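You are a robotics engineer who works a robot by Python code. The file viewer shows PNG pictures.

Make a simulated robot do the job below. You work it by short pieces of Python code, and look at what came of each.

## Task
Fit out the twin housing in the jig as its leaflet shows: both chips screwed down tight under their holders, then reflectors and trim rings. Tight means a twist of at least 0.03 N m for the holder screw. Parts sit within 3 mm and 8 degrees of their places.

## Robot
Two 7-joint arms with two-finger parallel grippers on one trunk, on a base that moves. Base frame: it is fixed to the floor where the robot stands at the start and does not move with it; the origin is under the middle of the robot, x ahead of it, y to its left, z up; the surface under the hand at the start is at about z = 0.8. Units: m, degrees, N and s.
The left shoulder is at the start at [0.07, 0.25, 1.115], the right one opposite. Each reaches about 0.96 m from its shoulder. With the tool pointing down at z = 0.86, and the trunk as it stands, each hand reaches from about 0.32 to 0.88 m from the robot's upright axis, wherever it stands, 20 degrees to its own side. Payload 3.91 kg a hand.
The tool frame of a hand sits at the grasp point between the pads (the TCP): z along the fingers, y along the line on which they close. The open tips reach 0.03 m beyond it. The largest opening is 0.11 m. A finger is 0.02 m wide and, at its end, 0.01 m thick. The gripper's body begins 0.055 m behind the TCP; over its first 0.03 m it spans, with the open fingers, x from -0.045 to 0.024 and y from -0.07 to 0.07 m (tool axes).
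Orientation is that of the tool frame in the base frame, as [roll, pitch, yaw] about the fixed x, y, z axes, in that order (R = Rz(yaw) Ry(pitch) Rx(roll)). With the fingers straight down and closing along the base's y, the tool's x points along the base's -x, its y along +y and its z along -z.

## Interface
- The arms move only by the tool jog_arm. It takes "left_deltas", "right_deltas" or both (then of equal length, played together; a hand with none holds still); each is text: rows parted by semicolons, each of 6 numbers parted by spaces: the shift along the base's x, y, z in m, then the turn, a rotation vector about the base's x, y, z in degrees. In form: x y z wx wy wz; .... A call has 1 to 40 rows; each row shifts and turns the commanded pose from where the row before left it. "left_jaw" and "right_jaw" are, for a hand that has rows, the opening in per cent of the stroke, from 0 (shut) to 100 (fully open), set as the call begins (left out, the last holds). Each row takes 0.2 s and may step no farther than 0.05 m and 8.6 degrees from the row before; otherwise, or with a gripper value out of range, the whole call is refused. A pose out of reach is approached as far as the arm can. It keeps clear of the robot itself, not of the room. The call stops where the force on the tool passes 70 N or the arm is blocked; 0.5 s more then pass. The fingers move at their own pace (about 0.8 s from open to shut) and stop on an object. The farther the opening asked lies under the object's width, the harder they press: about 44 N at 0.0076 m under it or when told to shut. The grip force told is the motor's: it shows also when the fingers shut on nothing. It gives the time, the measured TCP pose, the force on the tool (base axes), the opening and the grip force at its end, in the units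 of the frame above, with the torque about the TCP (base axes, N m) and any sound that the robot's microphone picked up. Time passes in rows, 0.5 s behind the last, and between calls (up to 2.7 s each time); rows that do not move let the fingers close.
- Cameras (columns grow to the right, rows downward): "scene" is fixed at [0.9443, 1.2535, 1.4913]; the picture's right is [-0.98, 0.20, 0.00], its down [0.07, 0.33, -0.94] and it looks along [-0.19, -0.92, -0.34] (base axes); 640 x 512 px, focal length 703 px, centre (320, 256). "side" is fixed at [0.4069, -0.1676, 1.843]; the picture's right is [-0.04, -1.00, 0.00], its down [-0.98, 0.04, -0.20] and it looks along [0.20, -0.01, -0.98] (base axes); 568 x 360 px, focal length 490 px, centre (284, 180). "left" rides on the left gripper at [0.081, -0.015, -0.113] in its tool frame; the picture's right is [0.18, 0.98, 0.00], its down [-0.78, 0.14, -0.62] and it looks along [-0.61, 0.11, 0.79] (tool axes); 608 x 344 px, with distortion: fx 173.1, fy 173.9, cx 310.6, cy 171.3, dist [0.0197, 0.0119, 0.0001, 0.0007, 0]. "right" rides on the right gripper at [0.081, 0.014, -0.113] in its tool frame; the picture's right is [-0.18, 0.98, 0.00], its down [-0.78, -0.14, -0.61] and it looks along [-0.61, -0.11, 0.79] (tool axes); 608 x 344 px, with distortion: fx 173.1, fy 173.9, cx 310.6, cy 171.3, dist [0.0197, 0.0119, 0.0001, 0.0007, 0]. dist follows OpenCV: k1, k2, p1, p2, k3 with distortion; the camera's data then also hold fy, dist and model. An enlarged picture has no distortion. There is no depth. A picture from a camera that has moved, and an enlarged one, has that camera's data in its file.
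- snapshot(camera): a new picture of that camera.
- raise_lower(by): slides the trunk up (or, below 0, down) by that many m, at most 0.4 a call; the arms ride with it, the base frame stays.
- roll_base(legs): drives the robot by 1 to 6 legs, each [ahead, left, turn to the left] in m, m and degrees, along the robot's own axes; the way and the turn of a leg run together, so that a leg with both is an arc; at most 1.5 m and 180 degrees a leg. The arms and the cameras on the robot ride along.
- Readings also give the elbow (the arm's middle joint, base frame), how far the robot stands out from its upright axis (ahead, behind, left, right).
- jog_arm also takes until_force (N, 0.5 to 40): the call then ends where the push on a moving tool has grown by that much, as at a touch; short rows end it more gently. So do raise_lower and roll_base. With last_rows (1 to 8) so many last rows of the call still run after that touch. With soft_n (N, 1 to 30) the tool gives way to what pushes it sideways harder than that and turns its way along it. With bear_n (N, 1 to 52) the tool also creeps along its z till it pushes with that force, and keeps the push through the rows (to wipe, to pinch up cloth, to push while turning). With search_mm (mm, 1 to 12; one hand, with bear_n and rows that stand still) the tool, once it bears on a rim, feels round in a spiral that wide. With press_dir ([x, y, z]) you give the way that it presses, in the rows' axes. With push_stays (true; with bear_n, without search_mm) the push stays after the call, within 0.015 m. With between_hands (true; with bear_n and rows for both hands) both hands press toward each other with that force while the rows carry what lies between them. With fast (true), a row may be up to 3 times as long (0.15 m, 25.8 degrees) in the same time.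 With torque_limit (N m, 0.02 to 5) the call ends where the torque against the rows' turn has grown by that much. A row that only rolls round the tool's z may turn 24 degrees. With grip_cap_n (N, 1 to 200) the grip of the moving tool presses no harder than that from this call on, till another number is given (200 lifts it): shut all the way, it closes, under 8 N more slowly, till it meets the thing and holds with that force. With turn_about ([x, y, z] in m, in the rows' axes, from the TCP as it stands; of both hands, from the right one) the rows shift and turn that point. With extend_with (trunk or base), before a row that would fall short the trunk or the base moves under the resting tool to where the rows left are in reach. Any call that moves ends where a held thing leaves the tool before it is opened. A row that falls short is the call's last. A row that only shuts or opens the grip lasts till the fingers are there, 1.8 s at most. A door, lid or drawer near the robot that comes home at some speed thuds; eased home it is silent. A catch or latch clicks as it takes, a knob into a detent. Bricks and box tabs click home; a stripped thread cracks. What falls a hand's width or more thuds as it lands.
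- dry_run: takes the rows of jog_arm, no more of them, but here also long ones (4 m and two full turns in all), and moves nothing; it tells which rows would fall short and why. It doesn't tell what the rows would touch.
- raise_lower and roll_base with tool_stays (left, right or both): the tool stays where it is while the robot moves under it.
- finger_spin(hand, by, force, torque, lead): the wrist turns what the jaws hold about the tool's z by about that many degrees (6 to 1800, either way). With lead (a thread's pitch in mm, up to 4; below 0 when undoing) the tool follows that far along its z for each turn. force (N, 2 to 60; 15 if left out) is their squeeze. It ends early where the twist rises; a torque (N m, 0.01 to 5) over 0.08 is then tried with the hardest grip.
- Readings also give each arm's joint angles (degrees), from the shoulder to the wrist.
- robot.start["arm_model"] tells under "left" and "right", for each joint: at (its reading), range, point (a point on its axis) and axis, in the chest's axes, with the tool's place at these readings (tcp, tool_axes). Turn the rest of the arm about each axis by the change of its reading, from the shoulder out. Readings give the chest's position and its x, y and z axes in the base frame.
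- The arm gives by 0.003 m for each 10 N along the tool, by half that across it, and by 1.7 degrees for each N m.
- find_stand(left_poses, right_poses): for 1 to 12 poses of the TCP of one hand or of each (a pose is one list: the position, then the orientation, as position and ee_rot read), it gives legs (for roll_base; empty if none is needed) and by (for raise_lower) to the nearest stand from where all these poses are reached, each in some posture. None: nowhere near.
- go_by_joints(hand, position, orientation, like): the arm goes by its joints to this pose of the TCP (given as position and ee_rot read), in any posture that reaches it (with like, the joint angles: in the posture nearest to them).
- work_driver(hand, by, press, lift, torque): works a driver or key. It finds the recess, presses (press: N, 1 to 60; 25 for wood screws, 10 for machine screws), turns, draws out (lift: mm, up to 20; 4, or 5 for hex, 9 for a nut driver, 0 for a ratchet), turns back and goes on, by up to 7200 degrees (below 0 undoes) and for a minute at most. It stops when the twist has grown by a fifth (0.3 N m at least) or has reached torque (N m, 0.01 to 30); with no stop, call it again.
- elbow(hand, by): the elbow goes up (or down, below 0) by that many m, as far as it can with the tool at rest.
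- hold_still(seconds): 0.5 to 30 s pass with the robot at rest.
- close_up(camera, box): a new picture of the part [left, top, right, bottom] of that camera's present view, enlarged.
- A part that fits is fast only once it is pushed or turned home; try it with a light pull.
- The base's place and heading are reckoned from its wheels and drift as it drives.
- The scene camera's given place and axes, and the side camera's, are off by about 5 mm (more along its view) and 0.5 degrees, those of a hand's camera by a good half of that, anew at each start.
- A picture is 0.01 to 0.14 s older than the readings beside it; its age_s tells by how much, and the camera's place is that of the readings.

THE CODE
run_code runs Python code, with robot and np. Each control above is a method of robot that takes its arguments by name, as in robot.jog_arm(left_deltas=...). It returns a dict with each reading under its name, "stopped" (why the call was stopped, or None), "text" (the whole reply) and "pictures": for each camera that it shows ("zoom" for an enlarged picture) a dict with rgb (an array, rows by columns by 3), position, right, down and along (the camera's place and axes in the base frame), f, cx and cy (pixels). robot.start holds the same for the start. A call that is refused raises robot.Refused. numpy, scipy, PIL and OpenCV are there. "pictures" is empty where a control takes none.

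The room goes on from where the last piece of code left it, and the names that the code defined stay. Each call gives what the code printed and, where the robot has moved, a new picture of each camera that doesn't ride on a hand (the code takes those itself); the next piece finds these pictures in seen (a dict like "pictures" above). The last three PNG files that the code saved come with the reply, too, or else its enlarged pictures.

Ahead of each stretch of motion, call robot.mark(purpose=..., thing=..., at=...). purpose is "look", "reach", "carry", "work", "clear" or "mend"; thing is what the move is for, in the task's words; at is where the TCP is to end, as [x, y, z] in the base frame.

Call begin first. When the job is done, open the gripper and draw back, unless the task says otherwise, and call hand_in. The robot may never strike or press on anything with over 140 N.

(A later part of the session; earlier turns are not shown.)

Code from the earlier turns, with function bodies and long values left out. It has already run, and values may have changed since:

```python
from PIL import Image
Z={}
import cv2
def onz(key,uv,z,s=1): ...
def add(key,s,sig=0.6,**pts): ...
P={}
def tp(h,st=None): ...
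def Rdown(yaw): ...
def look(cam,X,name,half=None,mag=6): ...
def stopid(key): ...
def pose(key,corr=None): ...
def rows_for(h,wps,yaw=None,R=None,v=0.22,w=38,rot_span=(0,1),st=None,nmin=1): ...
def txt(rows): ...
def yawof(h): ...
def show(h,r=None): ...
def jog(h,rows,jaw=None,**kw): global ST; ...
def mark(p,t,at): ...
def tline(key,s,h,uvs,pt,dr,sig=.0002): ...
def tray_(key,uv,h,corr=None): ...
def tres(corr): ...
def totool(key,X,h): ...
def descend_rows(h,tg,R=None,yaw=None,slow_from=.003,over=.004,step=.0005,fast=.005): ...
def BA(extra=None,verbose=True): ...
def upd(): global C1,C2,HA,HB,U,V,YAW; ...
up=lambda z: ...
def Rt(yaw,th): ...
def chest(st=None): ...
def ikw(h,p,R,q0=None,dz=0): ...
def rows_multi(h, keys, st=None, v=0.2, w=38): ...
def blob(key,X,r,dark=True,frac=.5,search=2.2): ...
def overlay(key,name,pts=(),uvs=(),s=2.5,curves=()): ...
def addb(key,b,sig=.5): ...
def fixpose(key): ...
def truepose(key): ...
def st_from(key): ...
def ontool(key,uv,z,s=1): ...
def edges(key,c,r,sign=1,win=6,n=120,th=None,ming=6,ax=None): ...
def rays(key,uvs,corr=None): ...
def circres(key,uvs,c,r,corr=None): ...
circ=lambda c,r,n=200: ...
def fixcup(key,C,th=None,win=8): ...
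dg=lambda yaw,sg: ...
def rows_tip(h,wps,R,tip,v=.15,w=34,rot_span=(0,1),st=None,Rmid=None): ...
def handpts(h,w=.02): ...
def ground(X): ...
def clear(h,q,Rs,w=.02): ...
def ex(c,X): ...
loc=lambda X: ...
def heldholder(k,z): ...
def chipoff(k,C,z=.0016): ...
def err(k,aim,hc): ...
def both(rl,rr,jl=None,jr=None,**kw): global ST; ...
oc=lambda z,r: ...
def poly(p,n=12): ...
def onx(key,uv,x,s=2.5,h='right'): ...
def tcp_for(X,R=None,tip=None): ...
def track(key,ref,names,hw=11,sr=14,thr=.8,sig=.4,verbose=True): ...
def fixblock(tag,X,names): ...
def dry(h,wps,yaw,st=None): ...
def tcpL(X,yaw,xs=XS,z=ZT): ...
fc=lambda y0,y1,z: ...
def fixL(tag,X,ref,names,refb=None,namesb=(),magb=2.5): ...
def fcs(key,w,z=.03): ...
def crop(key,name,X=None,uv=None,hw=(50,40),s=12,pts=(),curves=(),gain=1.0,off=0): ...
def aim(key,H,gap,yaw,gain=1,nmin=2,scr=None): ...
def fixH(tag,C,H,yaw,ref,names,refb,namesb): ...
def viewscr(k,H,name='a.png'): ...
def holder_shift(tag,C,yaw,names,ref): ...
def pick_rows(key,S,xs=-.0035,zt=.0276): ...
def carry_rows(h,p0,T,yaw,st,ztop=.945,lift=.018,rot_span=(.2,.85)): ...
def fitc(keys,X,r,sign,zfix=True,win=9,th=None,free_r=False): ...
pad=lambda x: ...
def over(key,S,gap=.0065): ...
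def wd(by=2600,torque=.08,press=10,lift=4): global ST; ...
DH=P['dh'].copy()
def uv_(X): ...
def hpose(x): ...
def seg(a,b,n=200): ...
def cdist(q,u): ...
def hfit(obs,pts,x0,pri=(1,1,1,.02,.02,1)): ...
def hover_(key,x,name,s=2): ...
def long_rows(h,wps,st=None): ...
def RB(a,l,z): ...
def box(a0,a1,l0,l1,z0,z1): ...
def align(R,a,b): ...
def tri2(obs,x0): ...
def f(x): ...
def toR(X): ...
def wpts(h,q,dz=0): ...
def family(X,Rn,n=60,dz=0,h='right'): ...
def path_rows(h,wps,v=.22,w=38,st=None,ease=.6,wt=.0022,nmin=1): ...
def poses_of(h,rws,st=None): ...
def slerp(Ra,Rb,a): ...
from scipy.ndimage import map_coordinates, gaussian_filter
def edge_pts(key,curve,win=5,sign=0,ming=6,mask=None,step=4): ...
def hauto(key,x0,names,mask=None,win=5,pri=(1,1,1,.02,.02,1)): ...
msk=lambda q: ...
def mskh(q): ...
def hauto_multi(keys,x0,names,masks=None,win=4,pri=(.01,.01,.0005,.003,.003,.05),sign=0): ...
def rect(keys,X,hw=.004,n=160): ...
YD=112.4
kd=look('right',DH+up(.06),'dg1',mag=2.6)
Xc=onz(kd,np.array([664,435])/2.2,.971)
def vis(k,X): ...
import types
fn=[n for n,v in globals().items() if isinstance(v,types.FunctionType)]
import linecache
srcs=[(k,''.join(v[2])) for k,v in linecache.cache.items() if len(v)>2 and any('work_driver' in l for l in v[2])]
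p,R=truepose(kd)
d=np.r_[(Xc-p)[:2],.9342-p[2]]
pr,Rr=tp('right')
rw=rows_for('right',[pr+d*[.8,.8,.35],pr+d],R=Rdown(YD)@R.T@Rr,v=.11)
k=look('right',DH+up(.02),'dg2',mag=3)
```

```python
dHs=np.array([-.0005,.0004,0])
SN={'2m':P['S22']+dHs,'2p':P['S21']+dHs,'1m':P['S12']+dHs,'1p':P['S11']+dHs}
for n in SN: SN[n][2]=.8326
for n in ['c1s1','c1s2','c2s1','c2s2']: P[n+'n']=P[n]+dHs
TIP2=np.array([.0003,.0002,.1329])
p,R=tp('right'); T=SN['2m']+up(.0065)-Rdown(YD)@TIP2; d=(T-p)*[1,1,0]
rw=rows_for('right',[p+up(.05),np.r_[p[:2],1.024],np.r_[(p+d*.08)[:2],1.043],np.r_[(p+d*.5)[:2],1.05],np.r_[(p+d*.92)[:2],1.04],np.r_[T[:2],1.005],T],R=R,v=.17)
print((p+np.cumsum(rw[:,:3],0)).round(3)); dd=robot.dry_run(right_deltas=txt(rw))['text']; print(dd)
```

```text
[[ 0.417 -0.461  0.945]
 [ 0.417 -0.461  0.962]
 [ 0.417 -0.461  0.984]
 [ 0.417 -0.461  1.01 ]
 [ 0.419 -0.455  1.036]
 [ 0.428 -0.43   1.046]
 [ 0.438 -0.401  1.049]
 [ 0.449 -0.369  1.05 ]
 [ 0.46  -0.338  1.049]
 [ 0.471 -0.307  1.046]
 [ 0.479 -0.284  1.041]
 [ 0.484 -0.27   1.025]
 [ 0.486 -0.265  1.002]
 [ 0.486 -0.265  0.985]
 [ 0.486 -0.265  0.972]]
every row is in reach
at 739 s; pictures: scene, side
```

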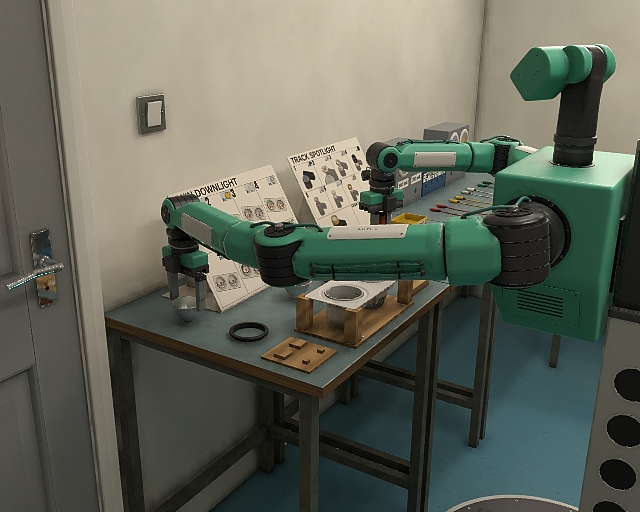

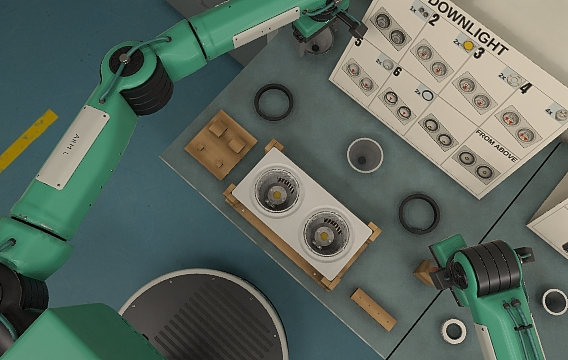

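```python
def via(pts,p0):
    q=np.array([p0]+[np.array(x,float) for x in pts]); d_=np.diff(q,axis=0); return np.c_[d_,np.zeros((len(d_),3))]
xy=lambda a,z: np.r_[(p+d*a)[:2],z]
rw=via([xy(0,.940),xy(0,.957),xy(0,.981),xy(0,1.005),xy(0,1.025),xy(.005,1.040),xy(.07,1.048),xy(.2,1.05),xy(.37,1.05),xy(.55,1.05),xy(.72,1.049),xy(.86,1.045),xy(.95,1.035),xy(.99,1.018),xy(1,1.0),xy(1,.986),xy(1,.977),T],p)
mark('mend','holder screw',T)
r=jog('right',rw)
k=look('right',SN['2m'],'r2m',mag=6); overlay(k,'a.png',[SN['2m'],SN['2p'],P['c2s1n'],P['c2s2n']],s=2.5)
pt,Rt_=truepose(k); crop(k,'b.png',X=SN['2m'],hw=(45,45),s=11,gain=1.5,pts=[SN['2m'],pt+Rt_@TIP2])
```

```text
right t 743.0 p [0.4864, -0.2651, 0.9731] rot [179.9, -0.2, -67.8] yaw 112.2 F [0.4, -0.3, -1.0] M [0.03, 0.01, -0.01] w 0.0246 44.1 q [91.5, 28.4, -83.9, 112.9, 93.5, -95.8, -71.0] stopped: None []
crop origin 259 125 s 11
at 743 s; pictures: scene, side, a.png, b.png
```

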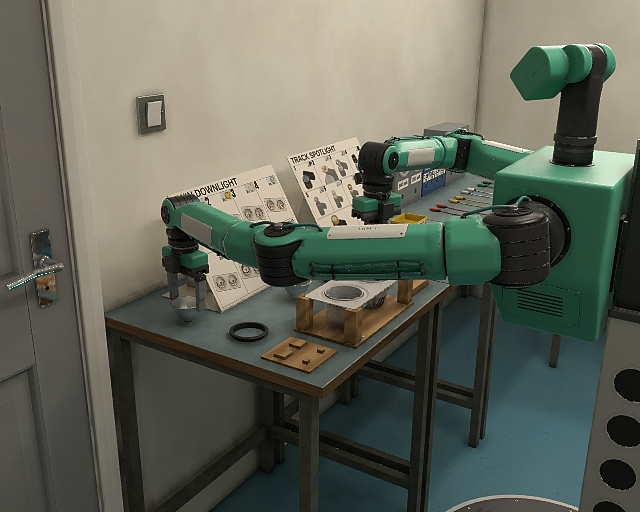

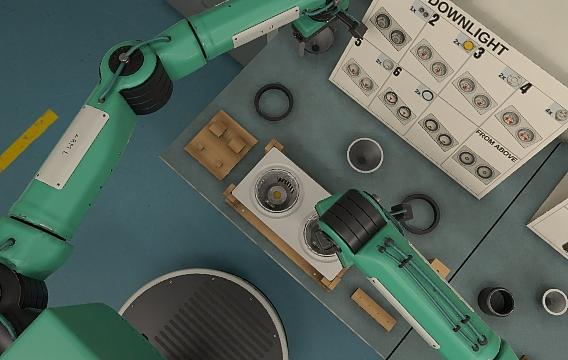

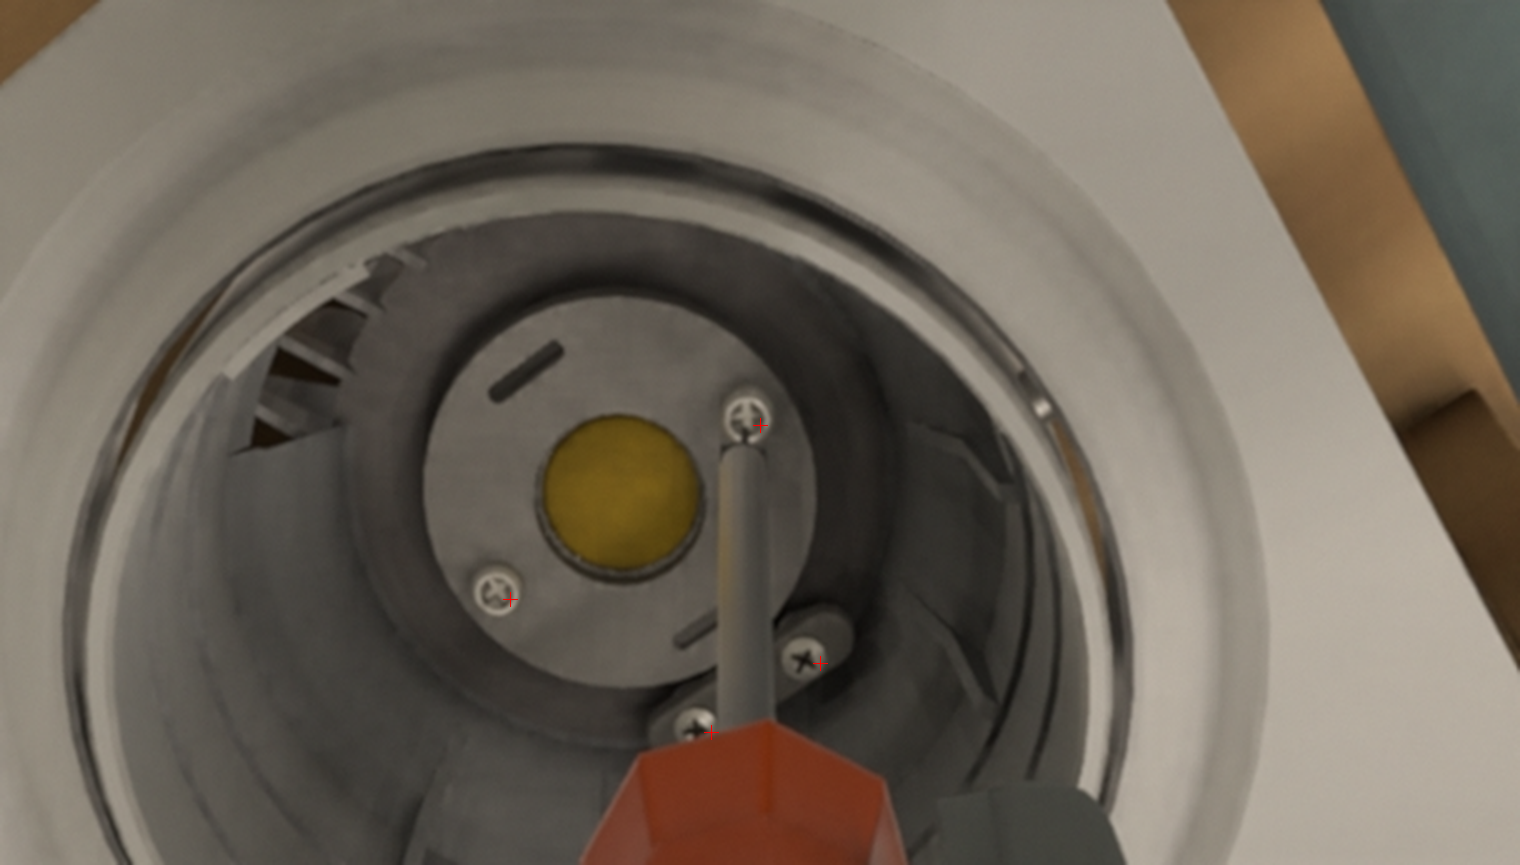

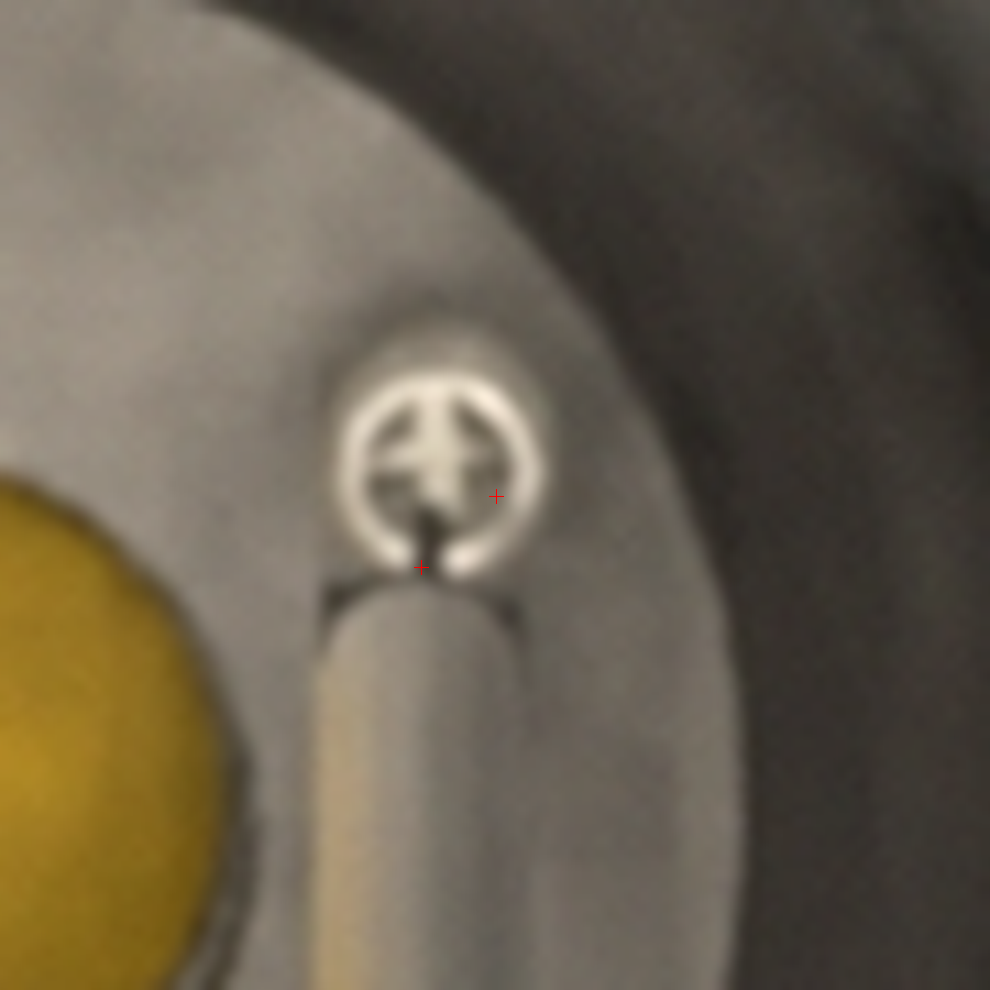

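```python
def tool_on(key,uv,z):
    t_,Rk=pose(key); X1=onz(key,np.array(uv,float),.80); a=totool(key,t_,'right'); b=totool(key,X1,'right'); return a+(b-a)*(z-a[2])/(b[2]-a[2])
TIP2=tool_on(k,np.array([425,595])/11+[259,125],.1329); print('tip in tool',TIP2*1000)
def scr_err(key,uv):
    X=onz(key,np.array(uv,float),.8326); e=totool(key,X,'right')-TIP2; print('screw - tip (tool, mm)',(e*1000).round(2)); return e
e=scr_err(k,np.array([440,470])/11+[259,125])
def recess(key,X):
    im=rect([key],X,hw=.0045,n=300); return np.clip((im-im.min())/(im.max()-im.min())*255,0,255).astype(np.uint8)
if np.hypot(e[0],e[1])<.0013 and .003<e[2]<.01:
    mark('work','holder screw',T-up(.011))
    r=wd(by=400); print({a:b for a,b in r.items() if not a.startswith(('left','right','chest','text','pictures'))})
    k=look('right',SN['2m'],'r2m_b',mag=6); overlay(k,'a.png',s=2.5)
```

```text
tip in tool [ -0.2945   0.1809 132.9   ]
screw - tip (tool, mm) [-0.27  0.33  9.13]
['time_s: 803.0', 'turned: 354.0']
right t 803.0 p [0.4861, -0.2668, 0.9695] rot [179.8, 0.1, 84.3] yaw -95.7 F [0.4, -1.3, -0.3] M [-0.01, 0.0, 0.0] w 0.0246 44.0 q [76.7, 25.6, -68.5, 113.2, 84.2, -108.8, 136.5] stopped: None []
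{'stopped': None, 'time_s': 803.0, 'trunk travel left (down, up)': [-0.552, 0.388], 'robot x, y, heading': [0.1695, 0.1126, -43.4], 'stands out': [0.866, 0.29, 0.442, 0.482], 'turned': 354.0}
at 803 s; pictures: scene, side, a.png
```

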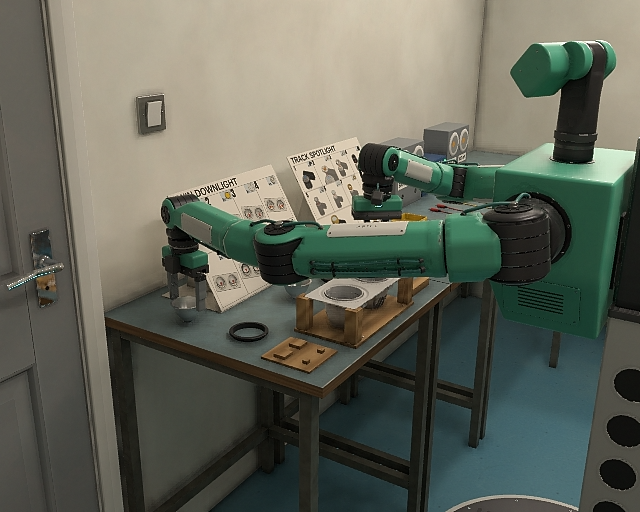

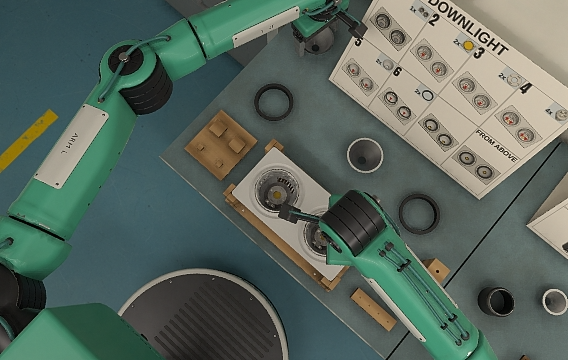

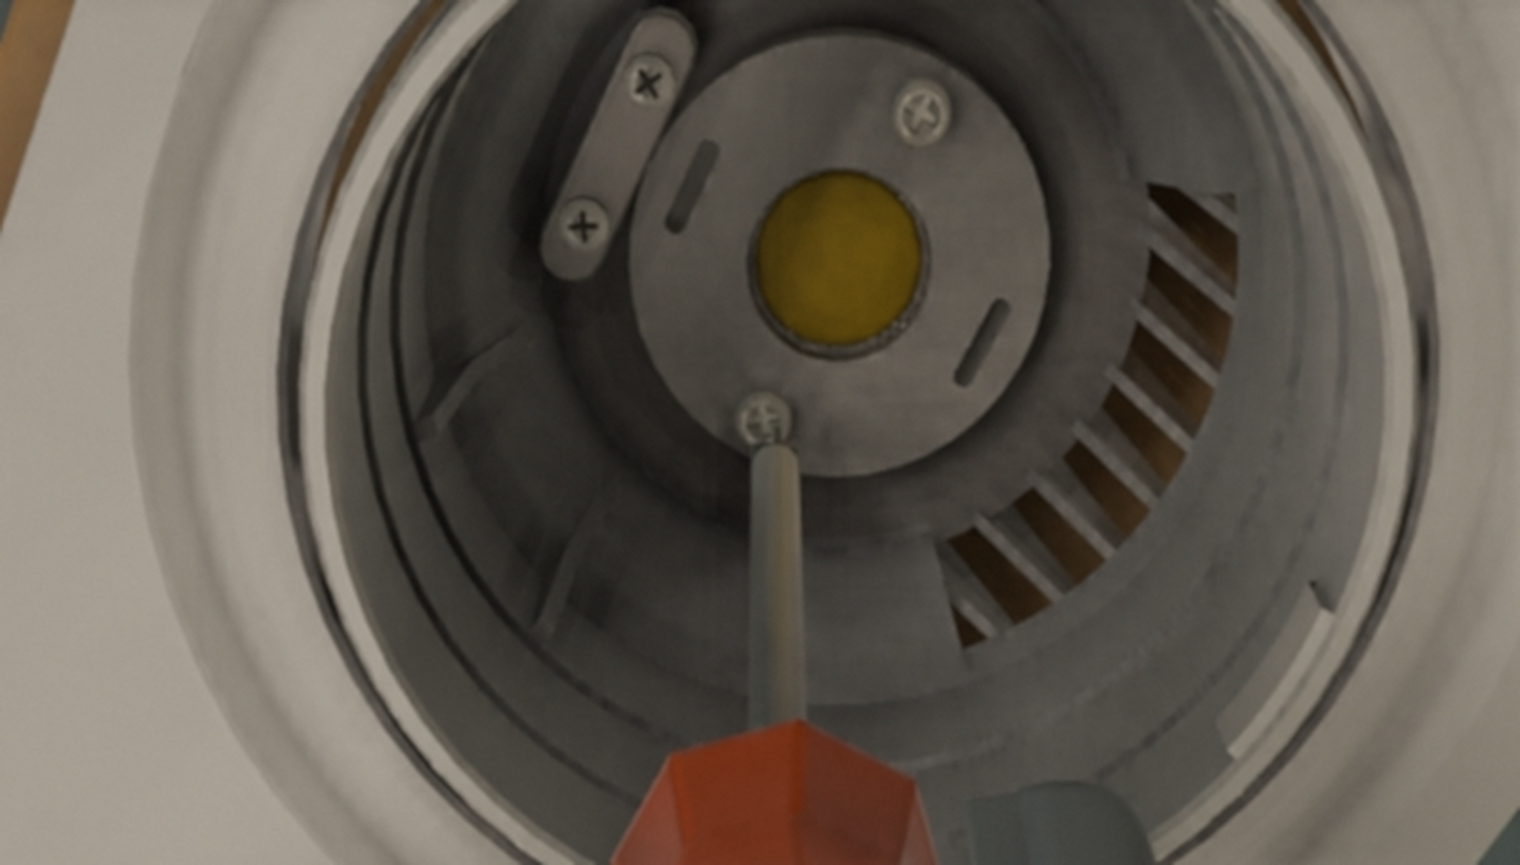

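```python
print(r['text'])
ks_=[look('right',SN['2m'],'r2m_b%d'%i,mag=6) for i in range(4)]
ims=[]
for kk,uv in ((['right_r2m'],(746,418)),(ks_,(765,420)),(['right_r2m'],(496,593)),(ks_,(922,114))):
    X=onz(kk[0],np.array(uv)/2.5,.8326); print(X); im=rect(kk,X,hw=.0045,n=330); ims.append(np.clip((im-im.min())/(im.max()-im.min())*255,0,255).astype(np.uint8))
Image.fromarray(np.hstack(ims)).save('a.png')
```

```text
time_s: 803.0
left_position: [0.929, -0.259, 0.8711]
left_ee_rot: [-179.9, 0.0, -143.5]
left_force: [-0.5, -0.1, 1.1]
left_moment: [-0.01, 0.01, 0.0]
left_grip_width: 0.0863
left_grasp_force: 0.1
left_joint angles: [81.6, 19.7, -78.4, 41.6, -101.9, 89.6, -78.8]
left_elbow: [0.7479, 0.0702, 1.0716]
right_position: [0.4861, -0.2668, 0.9695]
right_ee_rot: [179.8, 0.1, 84.3]
right_force: [0.4, -1.3, -0.3]
right_moment: [-0.01, 0.0, 0.0]
right_grip_width: 0.0246
right_grasp_force: 44.0
right_joint angles: [76.7, 25.6, -68.5, 113.2, 84.2, -108.8, 136.5]
right_elbow: [0.2046, -0.477, 1.0482]
trunk travel left (down, up): [-0.552, 0.388]
robot x, y, heading: [0.1695, 0.1126, -43.4]
stands out: [0.866, 0.29, 0.442, 0.482]
chest position: [0.1753, 0.11, 1.1224]
chest axes: [[0.7257, -0.688, -0.0048], [0.688, 0.7257, -0.0002], [0.0036, -0.0031, 1.0]]
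turned: 354.0
[ 0.4875 -0.2655  0.8326]
[ 0.487  -0.2647  0.8326]
[ 0.5088 -0.2429  0.8326]
[ 0.5081 -0.2424  0.8326]
at 803 s; pictures: a.png
```

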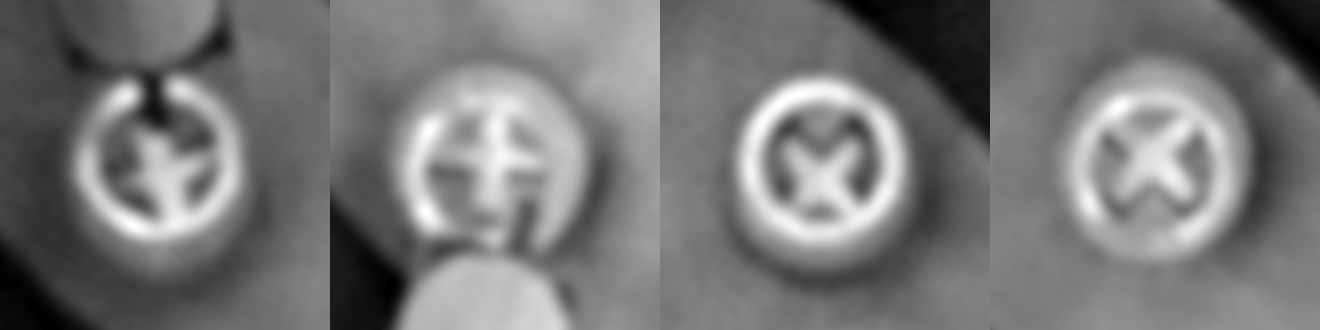

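```python
def ringc(key,X,r0=.00195,hw=.005,n=201):
    im=rect([key],X,hw=hw,n=n); s=(n-1)/2/hw; a=np.radians(np.arange(0,360,5)); best=None
    def sc(dx,dy):
        v=lambda rr: map_coordinates(im,[(n-1)/2-(dy+np.sin(a)*rr)*s,(n-1)/2+(dx+np.cos(a)*rr)*s],order=1)
        return np.clip(v(r0)-v(r0-.00055),-5,30).mean()
    g=np.arange(-.0022,.00221,.0001); S=np.array([[sc(x,y) for x in g] for y in g]); j,i=np.unravel_index(S.argmax(),S.shape)
    g2=np.arange(-.00012,.000121,.00002); S2=np.array([[sc(g[i]+x,g[j]+y) for x in g2] for y in g2]); j2,i2=np.unravel_index(S2.argmax(),S2.shape)
    return X+[g[i]+g2[i2],g[j]+g2[j2],0]
def darkc(key,X,hw=.004,n=161):
    for it in range(4):
        im=rect([key],X,hw=hw,n=n); g=np.linspace(-hw,hw,n); xx,yy=np.meshgrid(g,-g); m=np.hypot(xx,yy)<(.0019 if it else .0016)
        ref=np.percentile(im[m],70); w_=np.clip(ref*.8-im,0,None)*m; X=X+[(w_*xx).sum()/w_.sum(),(w_*yy).sum()/w_.sum(),0]
    return X
add('right_r2m',2.5,c2s1n=(695,730),c2s2n=(804,660)); fixpose('right_r2m')
add('right_r2m_b',2.5,c2s1n=(648,82),c2s2n=(583,226)); fixpose('right_r2m_b')
ims=[]
for key in ['side_84c2','right_85a','right_87a','right_88a','right_90a','right_91a','right_92a','side_93','side_n_c2','right_r2m','right_r2m_b']:
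    sh=dHs if key in ('side_n_c2','right_r2m','right_r2m_b') else 0*dHs
    cl=darkc(key,P['c2s2']+sh); t_,_=pose(key); out=[]
    for nme,Sx in (('2m',P['S22']),('2p',P['S21'])):
        X=np.r_[(Sx+sh)[:2],.833]; c=ringc(key,X); vdir=(t_-X)[:2]/(t_-X)[2]
        out.append((nme,((c-cl)[:2]*1000).round(2),vdir.round(3)))
    print(key,out)
```

```text
fix [1.27 0.23 0.09] [-0.02  0.09  0.03] max res 0.4
fix [-0.69  0.52  0.1 ] [-0.04 -0.04 -0.02] max res 0.5
side_84c2 [('2m', array([ 11.01, -22.45]), array([-0.077,  0.096])), ('2p', array([32.42,  0.12]), array([-0.098,  0.074]))]
right_85a [('2m', array([ 11.06, -22.75]), array([-0.077,  0.301])), ('2p', array([32.46, -0.17]), array([-0.158,  0.216]))]
right_87a [('2m', array([ 10.89, -22.13]), array([-0.034, -0.322])), ('2p', array([32.34,  0.78]), array([-0.118, -0.411]))]
right_88a [('2m', array([ 10.92, -22.5 ]), array([ 0.08 , -0.324])), ('2p', array([32.15,  0.87]), array([-0.003, -0.413]))]
right_90a [('2m', array([ 10.9 , -22.16]), array([0.005, 0.39 ])), ('2p', array([32.21, -0.19]), array([-0.078,  0.302]))]
right_91a [('2m', array([ 10.67, -22.28]), array([-0.01 , -0.231])), ('2p', array([31.92,  0.09]), array([-0.094, -0.32 ]))]
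right_92a [('2m', array([ 10.89, -22.32]), array([ 0.352, -0.121])), ('2p', array([32.52, -0.43]), array([ 0.266, -0.213]))]
side_93 [('2m', array([ 10.7 , -22.14]), array([-0.077,  0.096])), ('2p', array([31.99,  0.37]), array([-0.098,  0.074]))]
side_n_c2 [('2m', array([ 10.97, -22.19]), array([-0.076,  0.096])), ('2p', array([32.1 ,  0.35]), array([-0.097,  0.073]))]
right_r2m [('2m', array([ 10.91, -22.4 ]), array([ 0.073, -0.306])), ('2p', array([32.1 ,  0.08]), array([-0.008, -0.393]))]
right_r2m_b [('2m', array([ 11.05, -22.04]), array([0.084, 0.307])), ('2p', array([32.2 ,  0.29]), array([0.001, 0.219]))]
at 803 s; pictures: none, as the robot has not moved
```

```python
e=scr_err('right_r2m_b',np.array([765,420])/2.5)
r=wd(by=720,torque=.06); print({a:b for a,b in r.items() if not a.startswith(('left','right','chest','text','pictures'))})
k=look('right',SN['2m'],'r2m_c',mag=6); overlay(k,'a.png',s=2.5)
```

```text
screw - tip (tool, mm) [ 1.24 -0.68  4.79]
['time_s: 852.4', 'turned: 717.0']
right t 852.4 p [0.4877, -0.2634, 0.9638] rot [-179.7, 0.4, 110.3] yaw -69.7 F [0.6, 0.0, 0.2] M [0.01, 0.03, 0.03] w 0.0246 44.1 q [80.9, 26.8, -75.2, 113.3, 86.0, -103.3, 111.3] stopped: None []
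{'stopped': None, 'time_s': 852.4, 'trunk travel left (down, up)': [-0.561, 0.379], 'robot x, y, heading': [0.1695, 0.1126, -43.4], 'stands out': [0.866, 0.29, 0.441, 0.486], 'turned': 717.0}
at 852 s; pictures: scene, side, a.png
```

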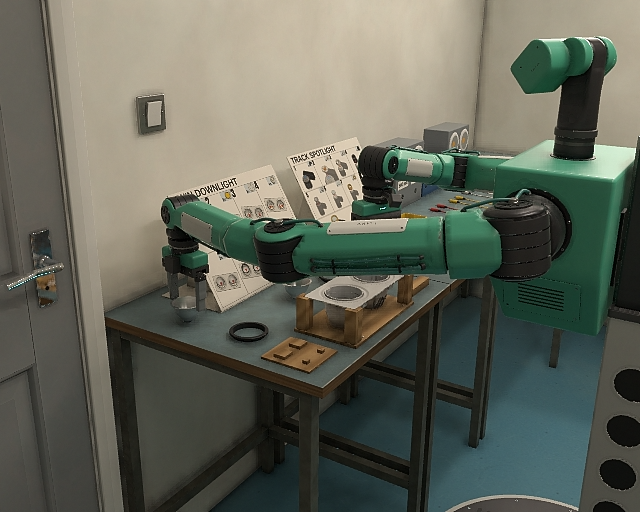

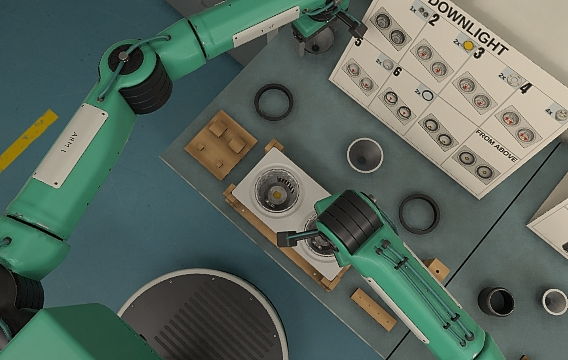

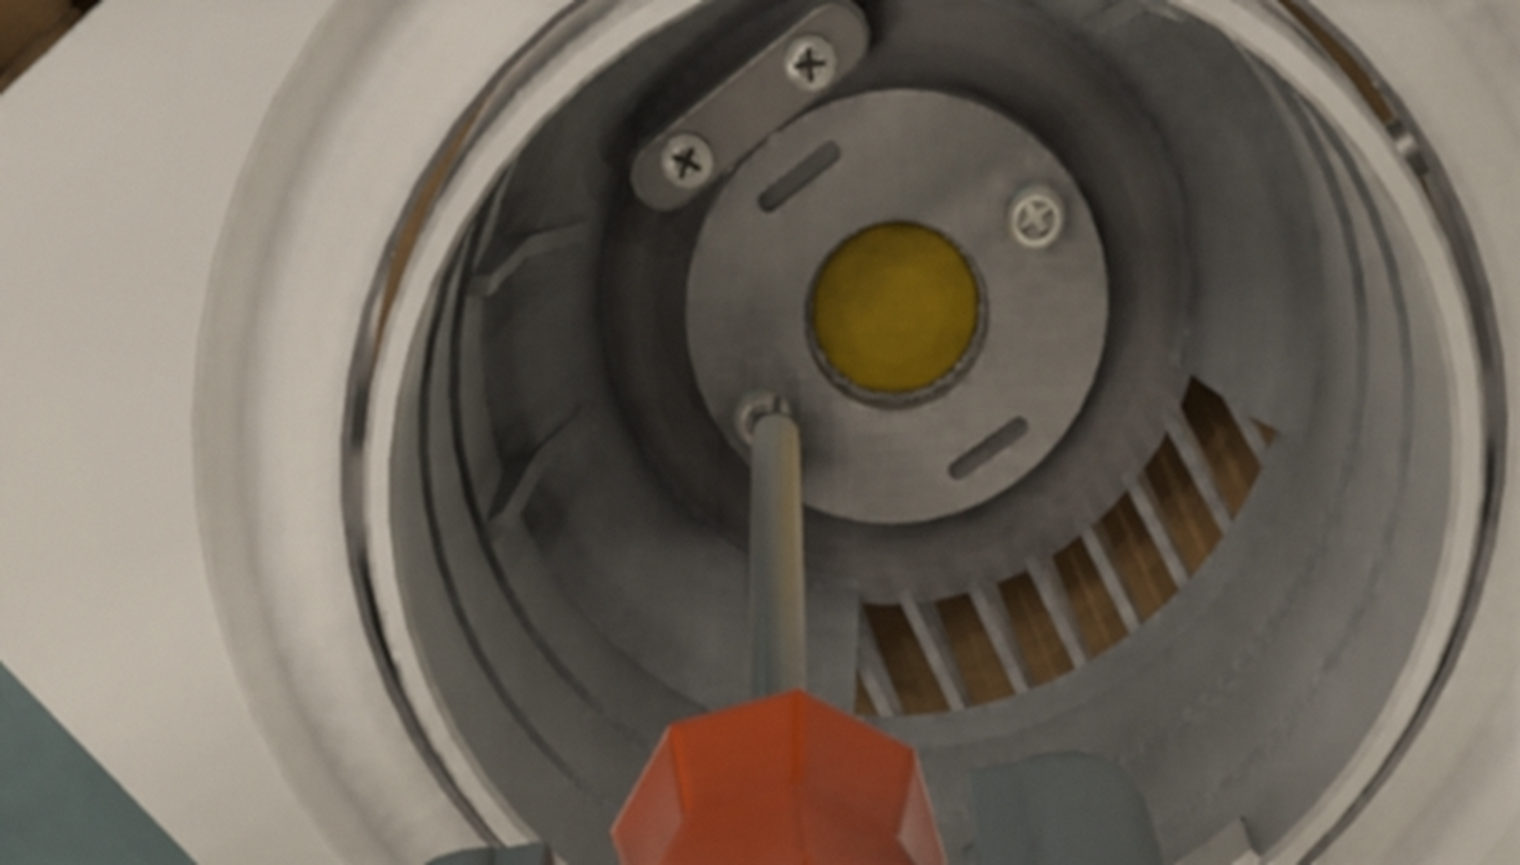

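```python
kk=[look('right',SN['2m'],'r2m_c%d'%i,mag=6) for i in range(5)]
Z['right_avg']=dict(Z[kk[0]]); Z['right_avg']['rgb']=np.mean([Z[x]['rgb'] for x in kk],0).astype(np.uint8)
def tipcrop(key,tipz):
    pt,Rt_=truepose(key); X=pt+Rt_@np.array([.0006,.0003,tipz]); im=crop(key,None,X=X,hw=(24,24),s=9,gain=1.7,pts=[X]); cv2.putText(im,key,(3,16),0,.6,(255,255,0),1); return im
ims=[tipcrop('right_avg',.1301),tipcrop('right_r2m_b',.1301),tipcrop('right_r2m',.1301),tipcrop('right_89a',.1315),tipcrop('right_92a',.1315),tipcrop('right_100a',.1315),tipcrop('right_88a',.1315),tipcrop('right_91a',.1315),tipcrop('right_90a',.1315)]
Image.fromarray(np.vstack([np.hstack(ims[i:i+3]) for i in (0,3,6)])).save('a.png')
print(r['text'][-200:])
```

```text
crop origin 286 143 s 9
crop origin 286 155 s 9
crop origin 274 155 s 9
crop origin 280 151 s 9
crop origin 286 144 s 9
crop origin 286 147 s 9
crop origin 280 151 s 9
crop origin 283 150 s 9
crop origin 286 156 s 9
 0.1126, -43.4]
stands out: [0.866, 0.29, 0.441, 0.486]
chest position: [0.1751, 0.1107, 1.1282]
chest axes: [[0.7257, -0.688, -0.0048], [0.688, 0.7257, -0.0002], [0.0037, -0.0031, 1.0]]
turned: 717.0
at 852 s; pictures: a.png
```

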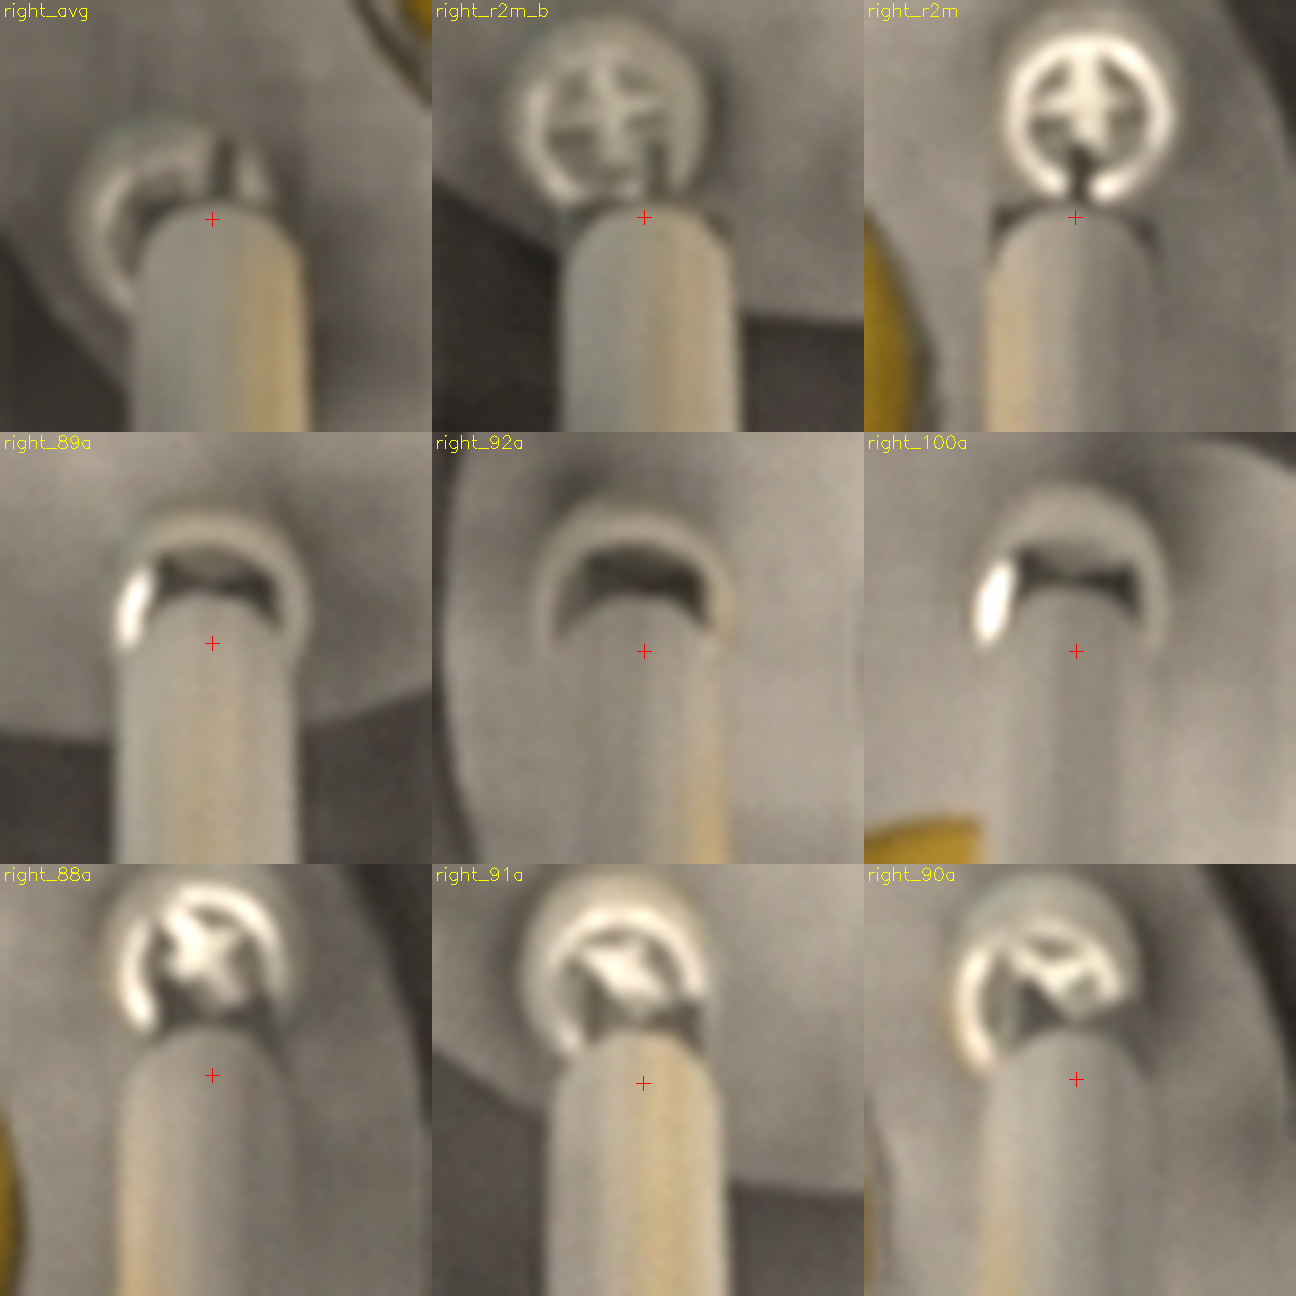

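```python
k='right_r2m_c0'
add(k,2.5,c2s1n=(810,64),c2s2n=(687,160)); fixpose(k)
TIP2=tool_on('right_avg',np.array([220,208])/9+[286,143],.1301); print('tip',TIP2*1000)
uvS=np.array([175,222])/9+[286,143]
X=onz(k,uvS,.8326); e=totool(k,X,'right')-TIP2; print(e*1000, truepose(k)[0])
for kk_ in ['right_89a','right_92a','right_100a']: print(kk_,truepose(kk_)[0])
```

```text
fix [-0.76  0.42 -0.08] [-0.03 -0.04 -0.03] max res 1.4
tip [  0.8505   0.542  130.1   ]
[-0.9969 -1.3754  2.6342] [ 0.4868 -0.2634  0.9653]
right_89a [ 0.4865 -0.2666  0.9618]
right_92a [ 0.5065 -0.244   0.9611]
right_100a [ 0.5968 -0.1501  0.9606]
at 852 s; pictures: none, as the robot has not moved
```

```python
pt,Rt_=truepose(k); d=Rt_@np.array([e[0],e[1],0]); d[2]=.003
mark('mend','holder screw',tp('right')[0]+d)
r=jog('right',np.array([np.r_[d/2,0,0,0]]*2))
def avgpic(X,name,n=4):
    kk=[look('right',X,name+'_%d'%i,mag=6) for i in range(n)]; key='right_'+name; Z[key]=dict(Z[kk[0]]); Z[key]['rgb']=np.mean([Z[x]['rgb'] for x in kk],0).astype(np.uint8); return key
k=avgpic(SN['2m'],'r2m_d'); track(k,'right_r2m_c0',['c2s1n','c2s2n']); fixpose(k)
c=ringc(k,SN['2m']); e=totool(k,c,'right')-TIP2; print(c,e*1000)
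pt,Rt_=truepose(k)
a=crop(k,None,X=pt+Rt_@TIP2,hw=(30,30),s=10,gain=1.7,pts=[pt+Rt_@TIP2,c]); b=cv2.cvtColor(cv2.resize(recess(k,c),(600,600)),cv2.COLOR_GRAY2RGB)
Image.fromarray(np.hstack([a,b])).save('a.png')
```

```text
right t 853.3 p [0.4869, -0.2658, 0.9668] rot [-179.8, 0.4, 110.3] yaw -69.7 F [0.5, -0.6, 0.2] M [0.05, 0.0, -0.03] w 0.0246 44.0 q [83.4, 27.6, -78.2, 113.4, 87.5, -100.7, 111.2] stopped: None []
right_r2m_d {'c2s1n': (0.96, [5.5, 3.0]), 'c2s2n': (0.94, [6.1, 1.0])}
fix [-0.99 -0.03 -0.68] [ 0.02 -0.05 -0.06] max res 2.2
[ 0.4856 -0.2653  0.8326] [-0.0265  0.0679  4.9486]
crop origin 277 151 s 10
at 853 s; pictures: scene, side, a.png
```

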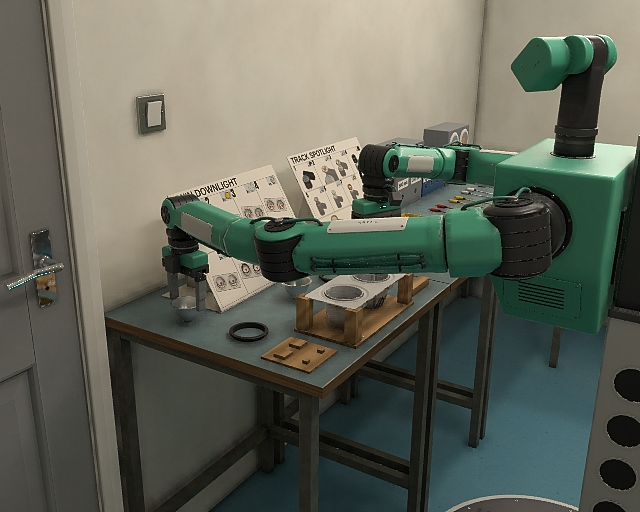

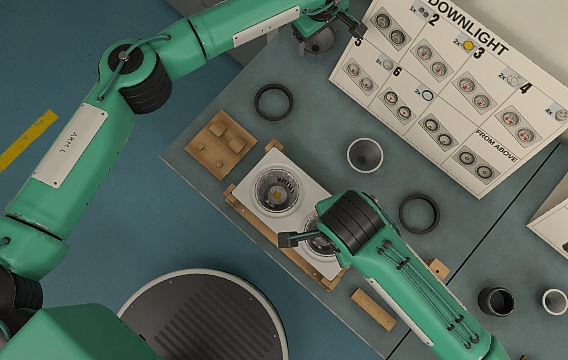

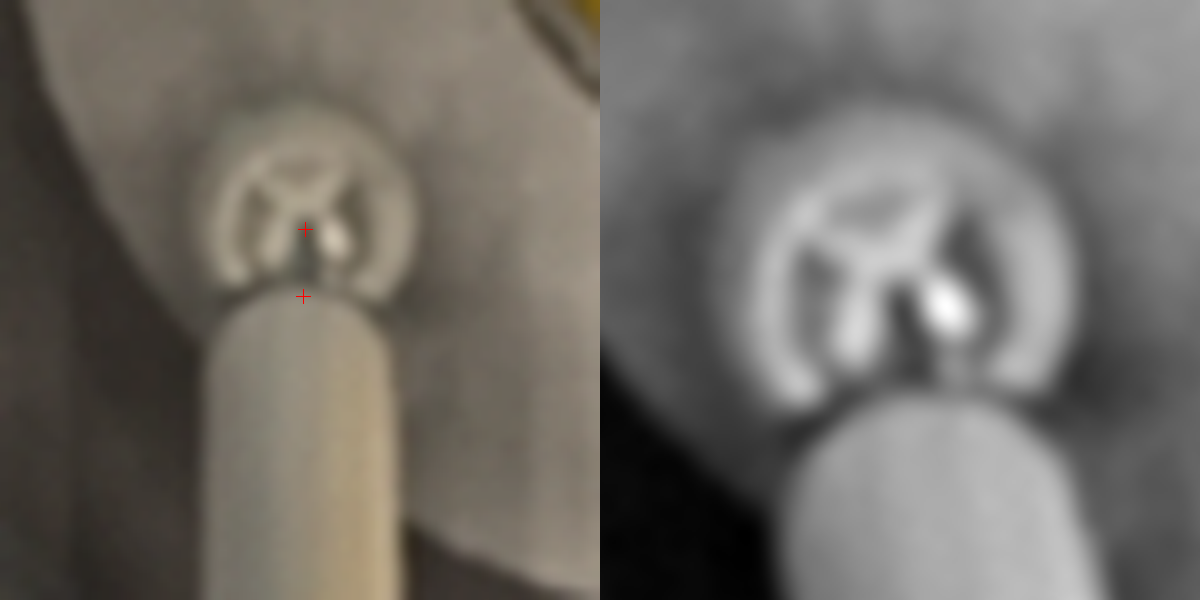

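```python
def spin_rows(deg,step=8.0):
    n=max(1,int(np.ceil(abs(deg)/step))); return np.tile([0,0,0,0,0,deg/n],(n,1))
p,R=tp('right'); lev=R@TIP2
r=jog('right',spin_rows(145),turn_about=[float(x) for x in lev])
k=avgpic(SN['2m'],'r2m_e'); overlay(k,'b.png',[SN['2m'],SN['2p'],P['c2s1n'],P['c2s2n']],s=2.5)
```

```text
right t 857.5 p [0.488, -0.2655, 0.9676] rot [-180.0, 0.5, -104.9] yaw 75.1 F [-0.1, 0.1, 0.0] M [0.01, 0.02, -0.01] w 0.0246 44.2 q [84.1, 28.1, -79.1, 113.2, 88.4, -99.1, -34.0] stopped: None []
at 857 s; pictures: scene, side, b.png
```

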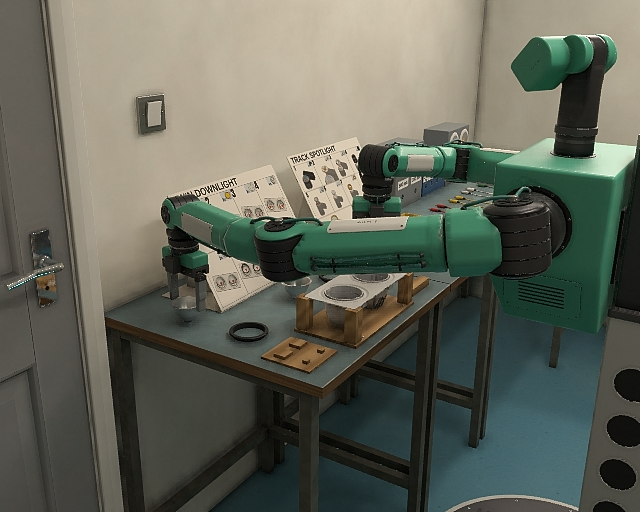

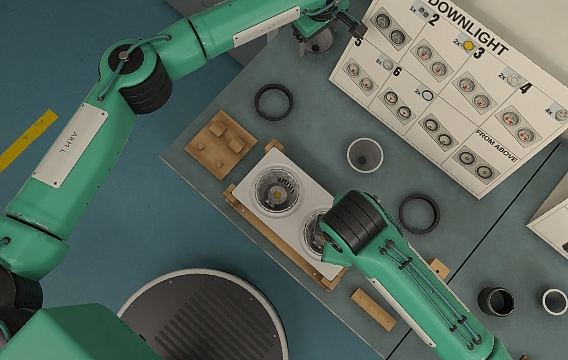

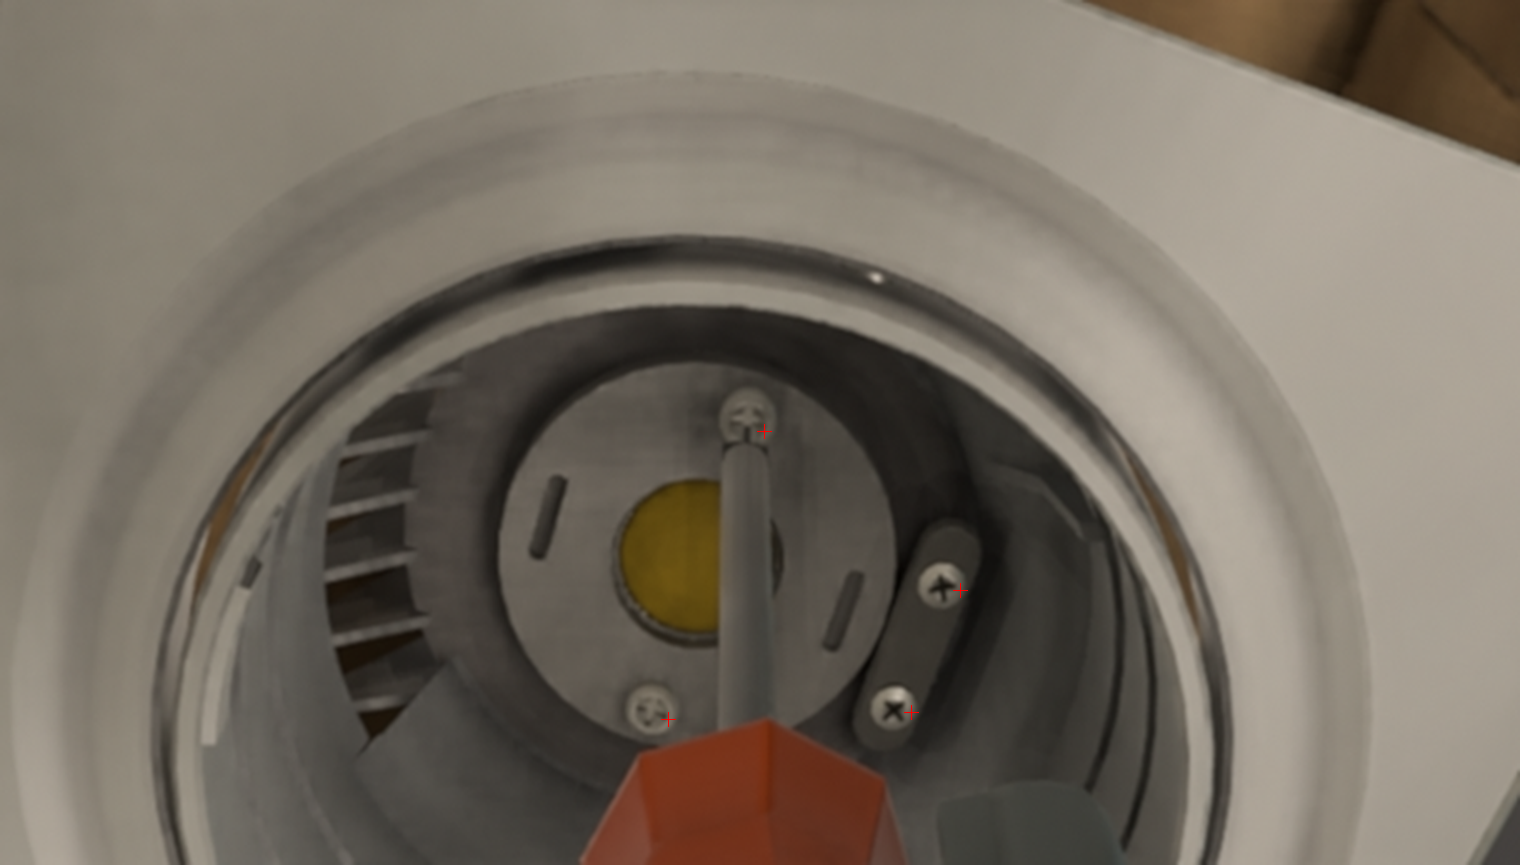

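```python
add(k,2.5,c2s1n=(893,709),c2s2n=(941,585)); fixpose(k)
def aimshow(k,S,name='a.png',c=None):
    c=ringc(k,S) if c is None else c; e=totool(k,c,'right')-TIP2; print('ring',c.round(4),'screw-tip',(e*1000).round(2))
    pt,Rt_=truepose(k); tipw=pt+Rt_@TIP2
    a=crop(k,None,X=tipw,hw=(30,30),s=10,gain=1.8,pts=[tipw,c]); b=cv2.cvtColor(cv2.resize(recess(k,c),(600,600)),cv2.COLOR_GRAY2RGB)
    yb=np.arctan2(Rt_[1,0],Rt_[0,0])+np.radians(BOFF)
    for j in range(4):
        u_=np.array([np.cos(yb+j*np.pi/2),-np.sin(yb+j*np.pi/2)]); cv2.line(b,tuple((300+u_*190).astype(int)),tuple((300+u_*290).astype(int)),(255,0,0),1)
    print('bit angle',round(np.degrees(yb)%90,1)); Image.fromarray(np.hstack([a,b])).save(name); return e,c
BOFF=-15
e,c=aimshow(k,SN['2m'])
```

```text
fix [1.41 0.34 0.06] [-0.02  0.09  0.03] max res 0.6
ring [ 0.4873 -0.2646  0.8326] screw-tip [-0.78 -1.19  5.14]
crop origin 268 148 s 10
bit angle 60.2
at 857 s; pictures: a.png
```

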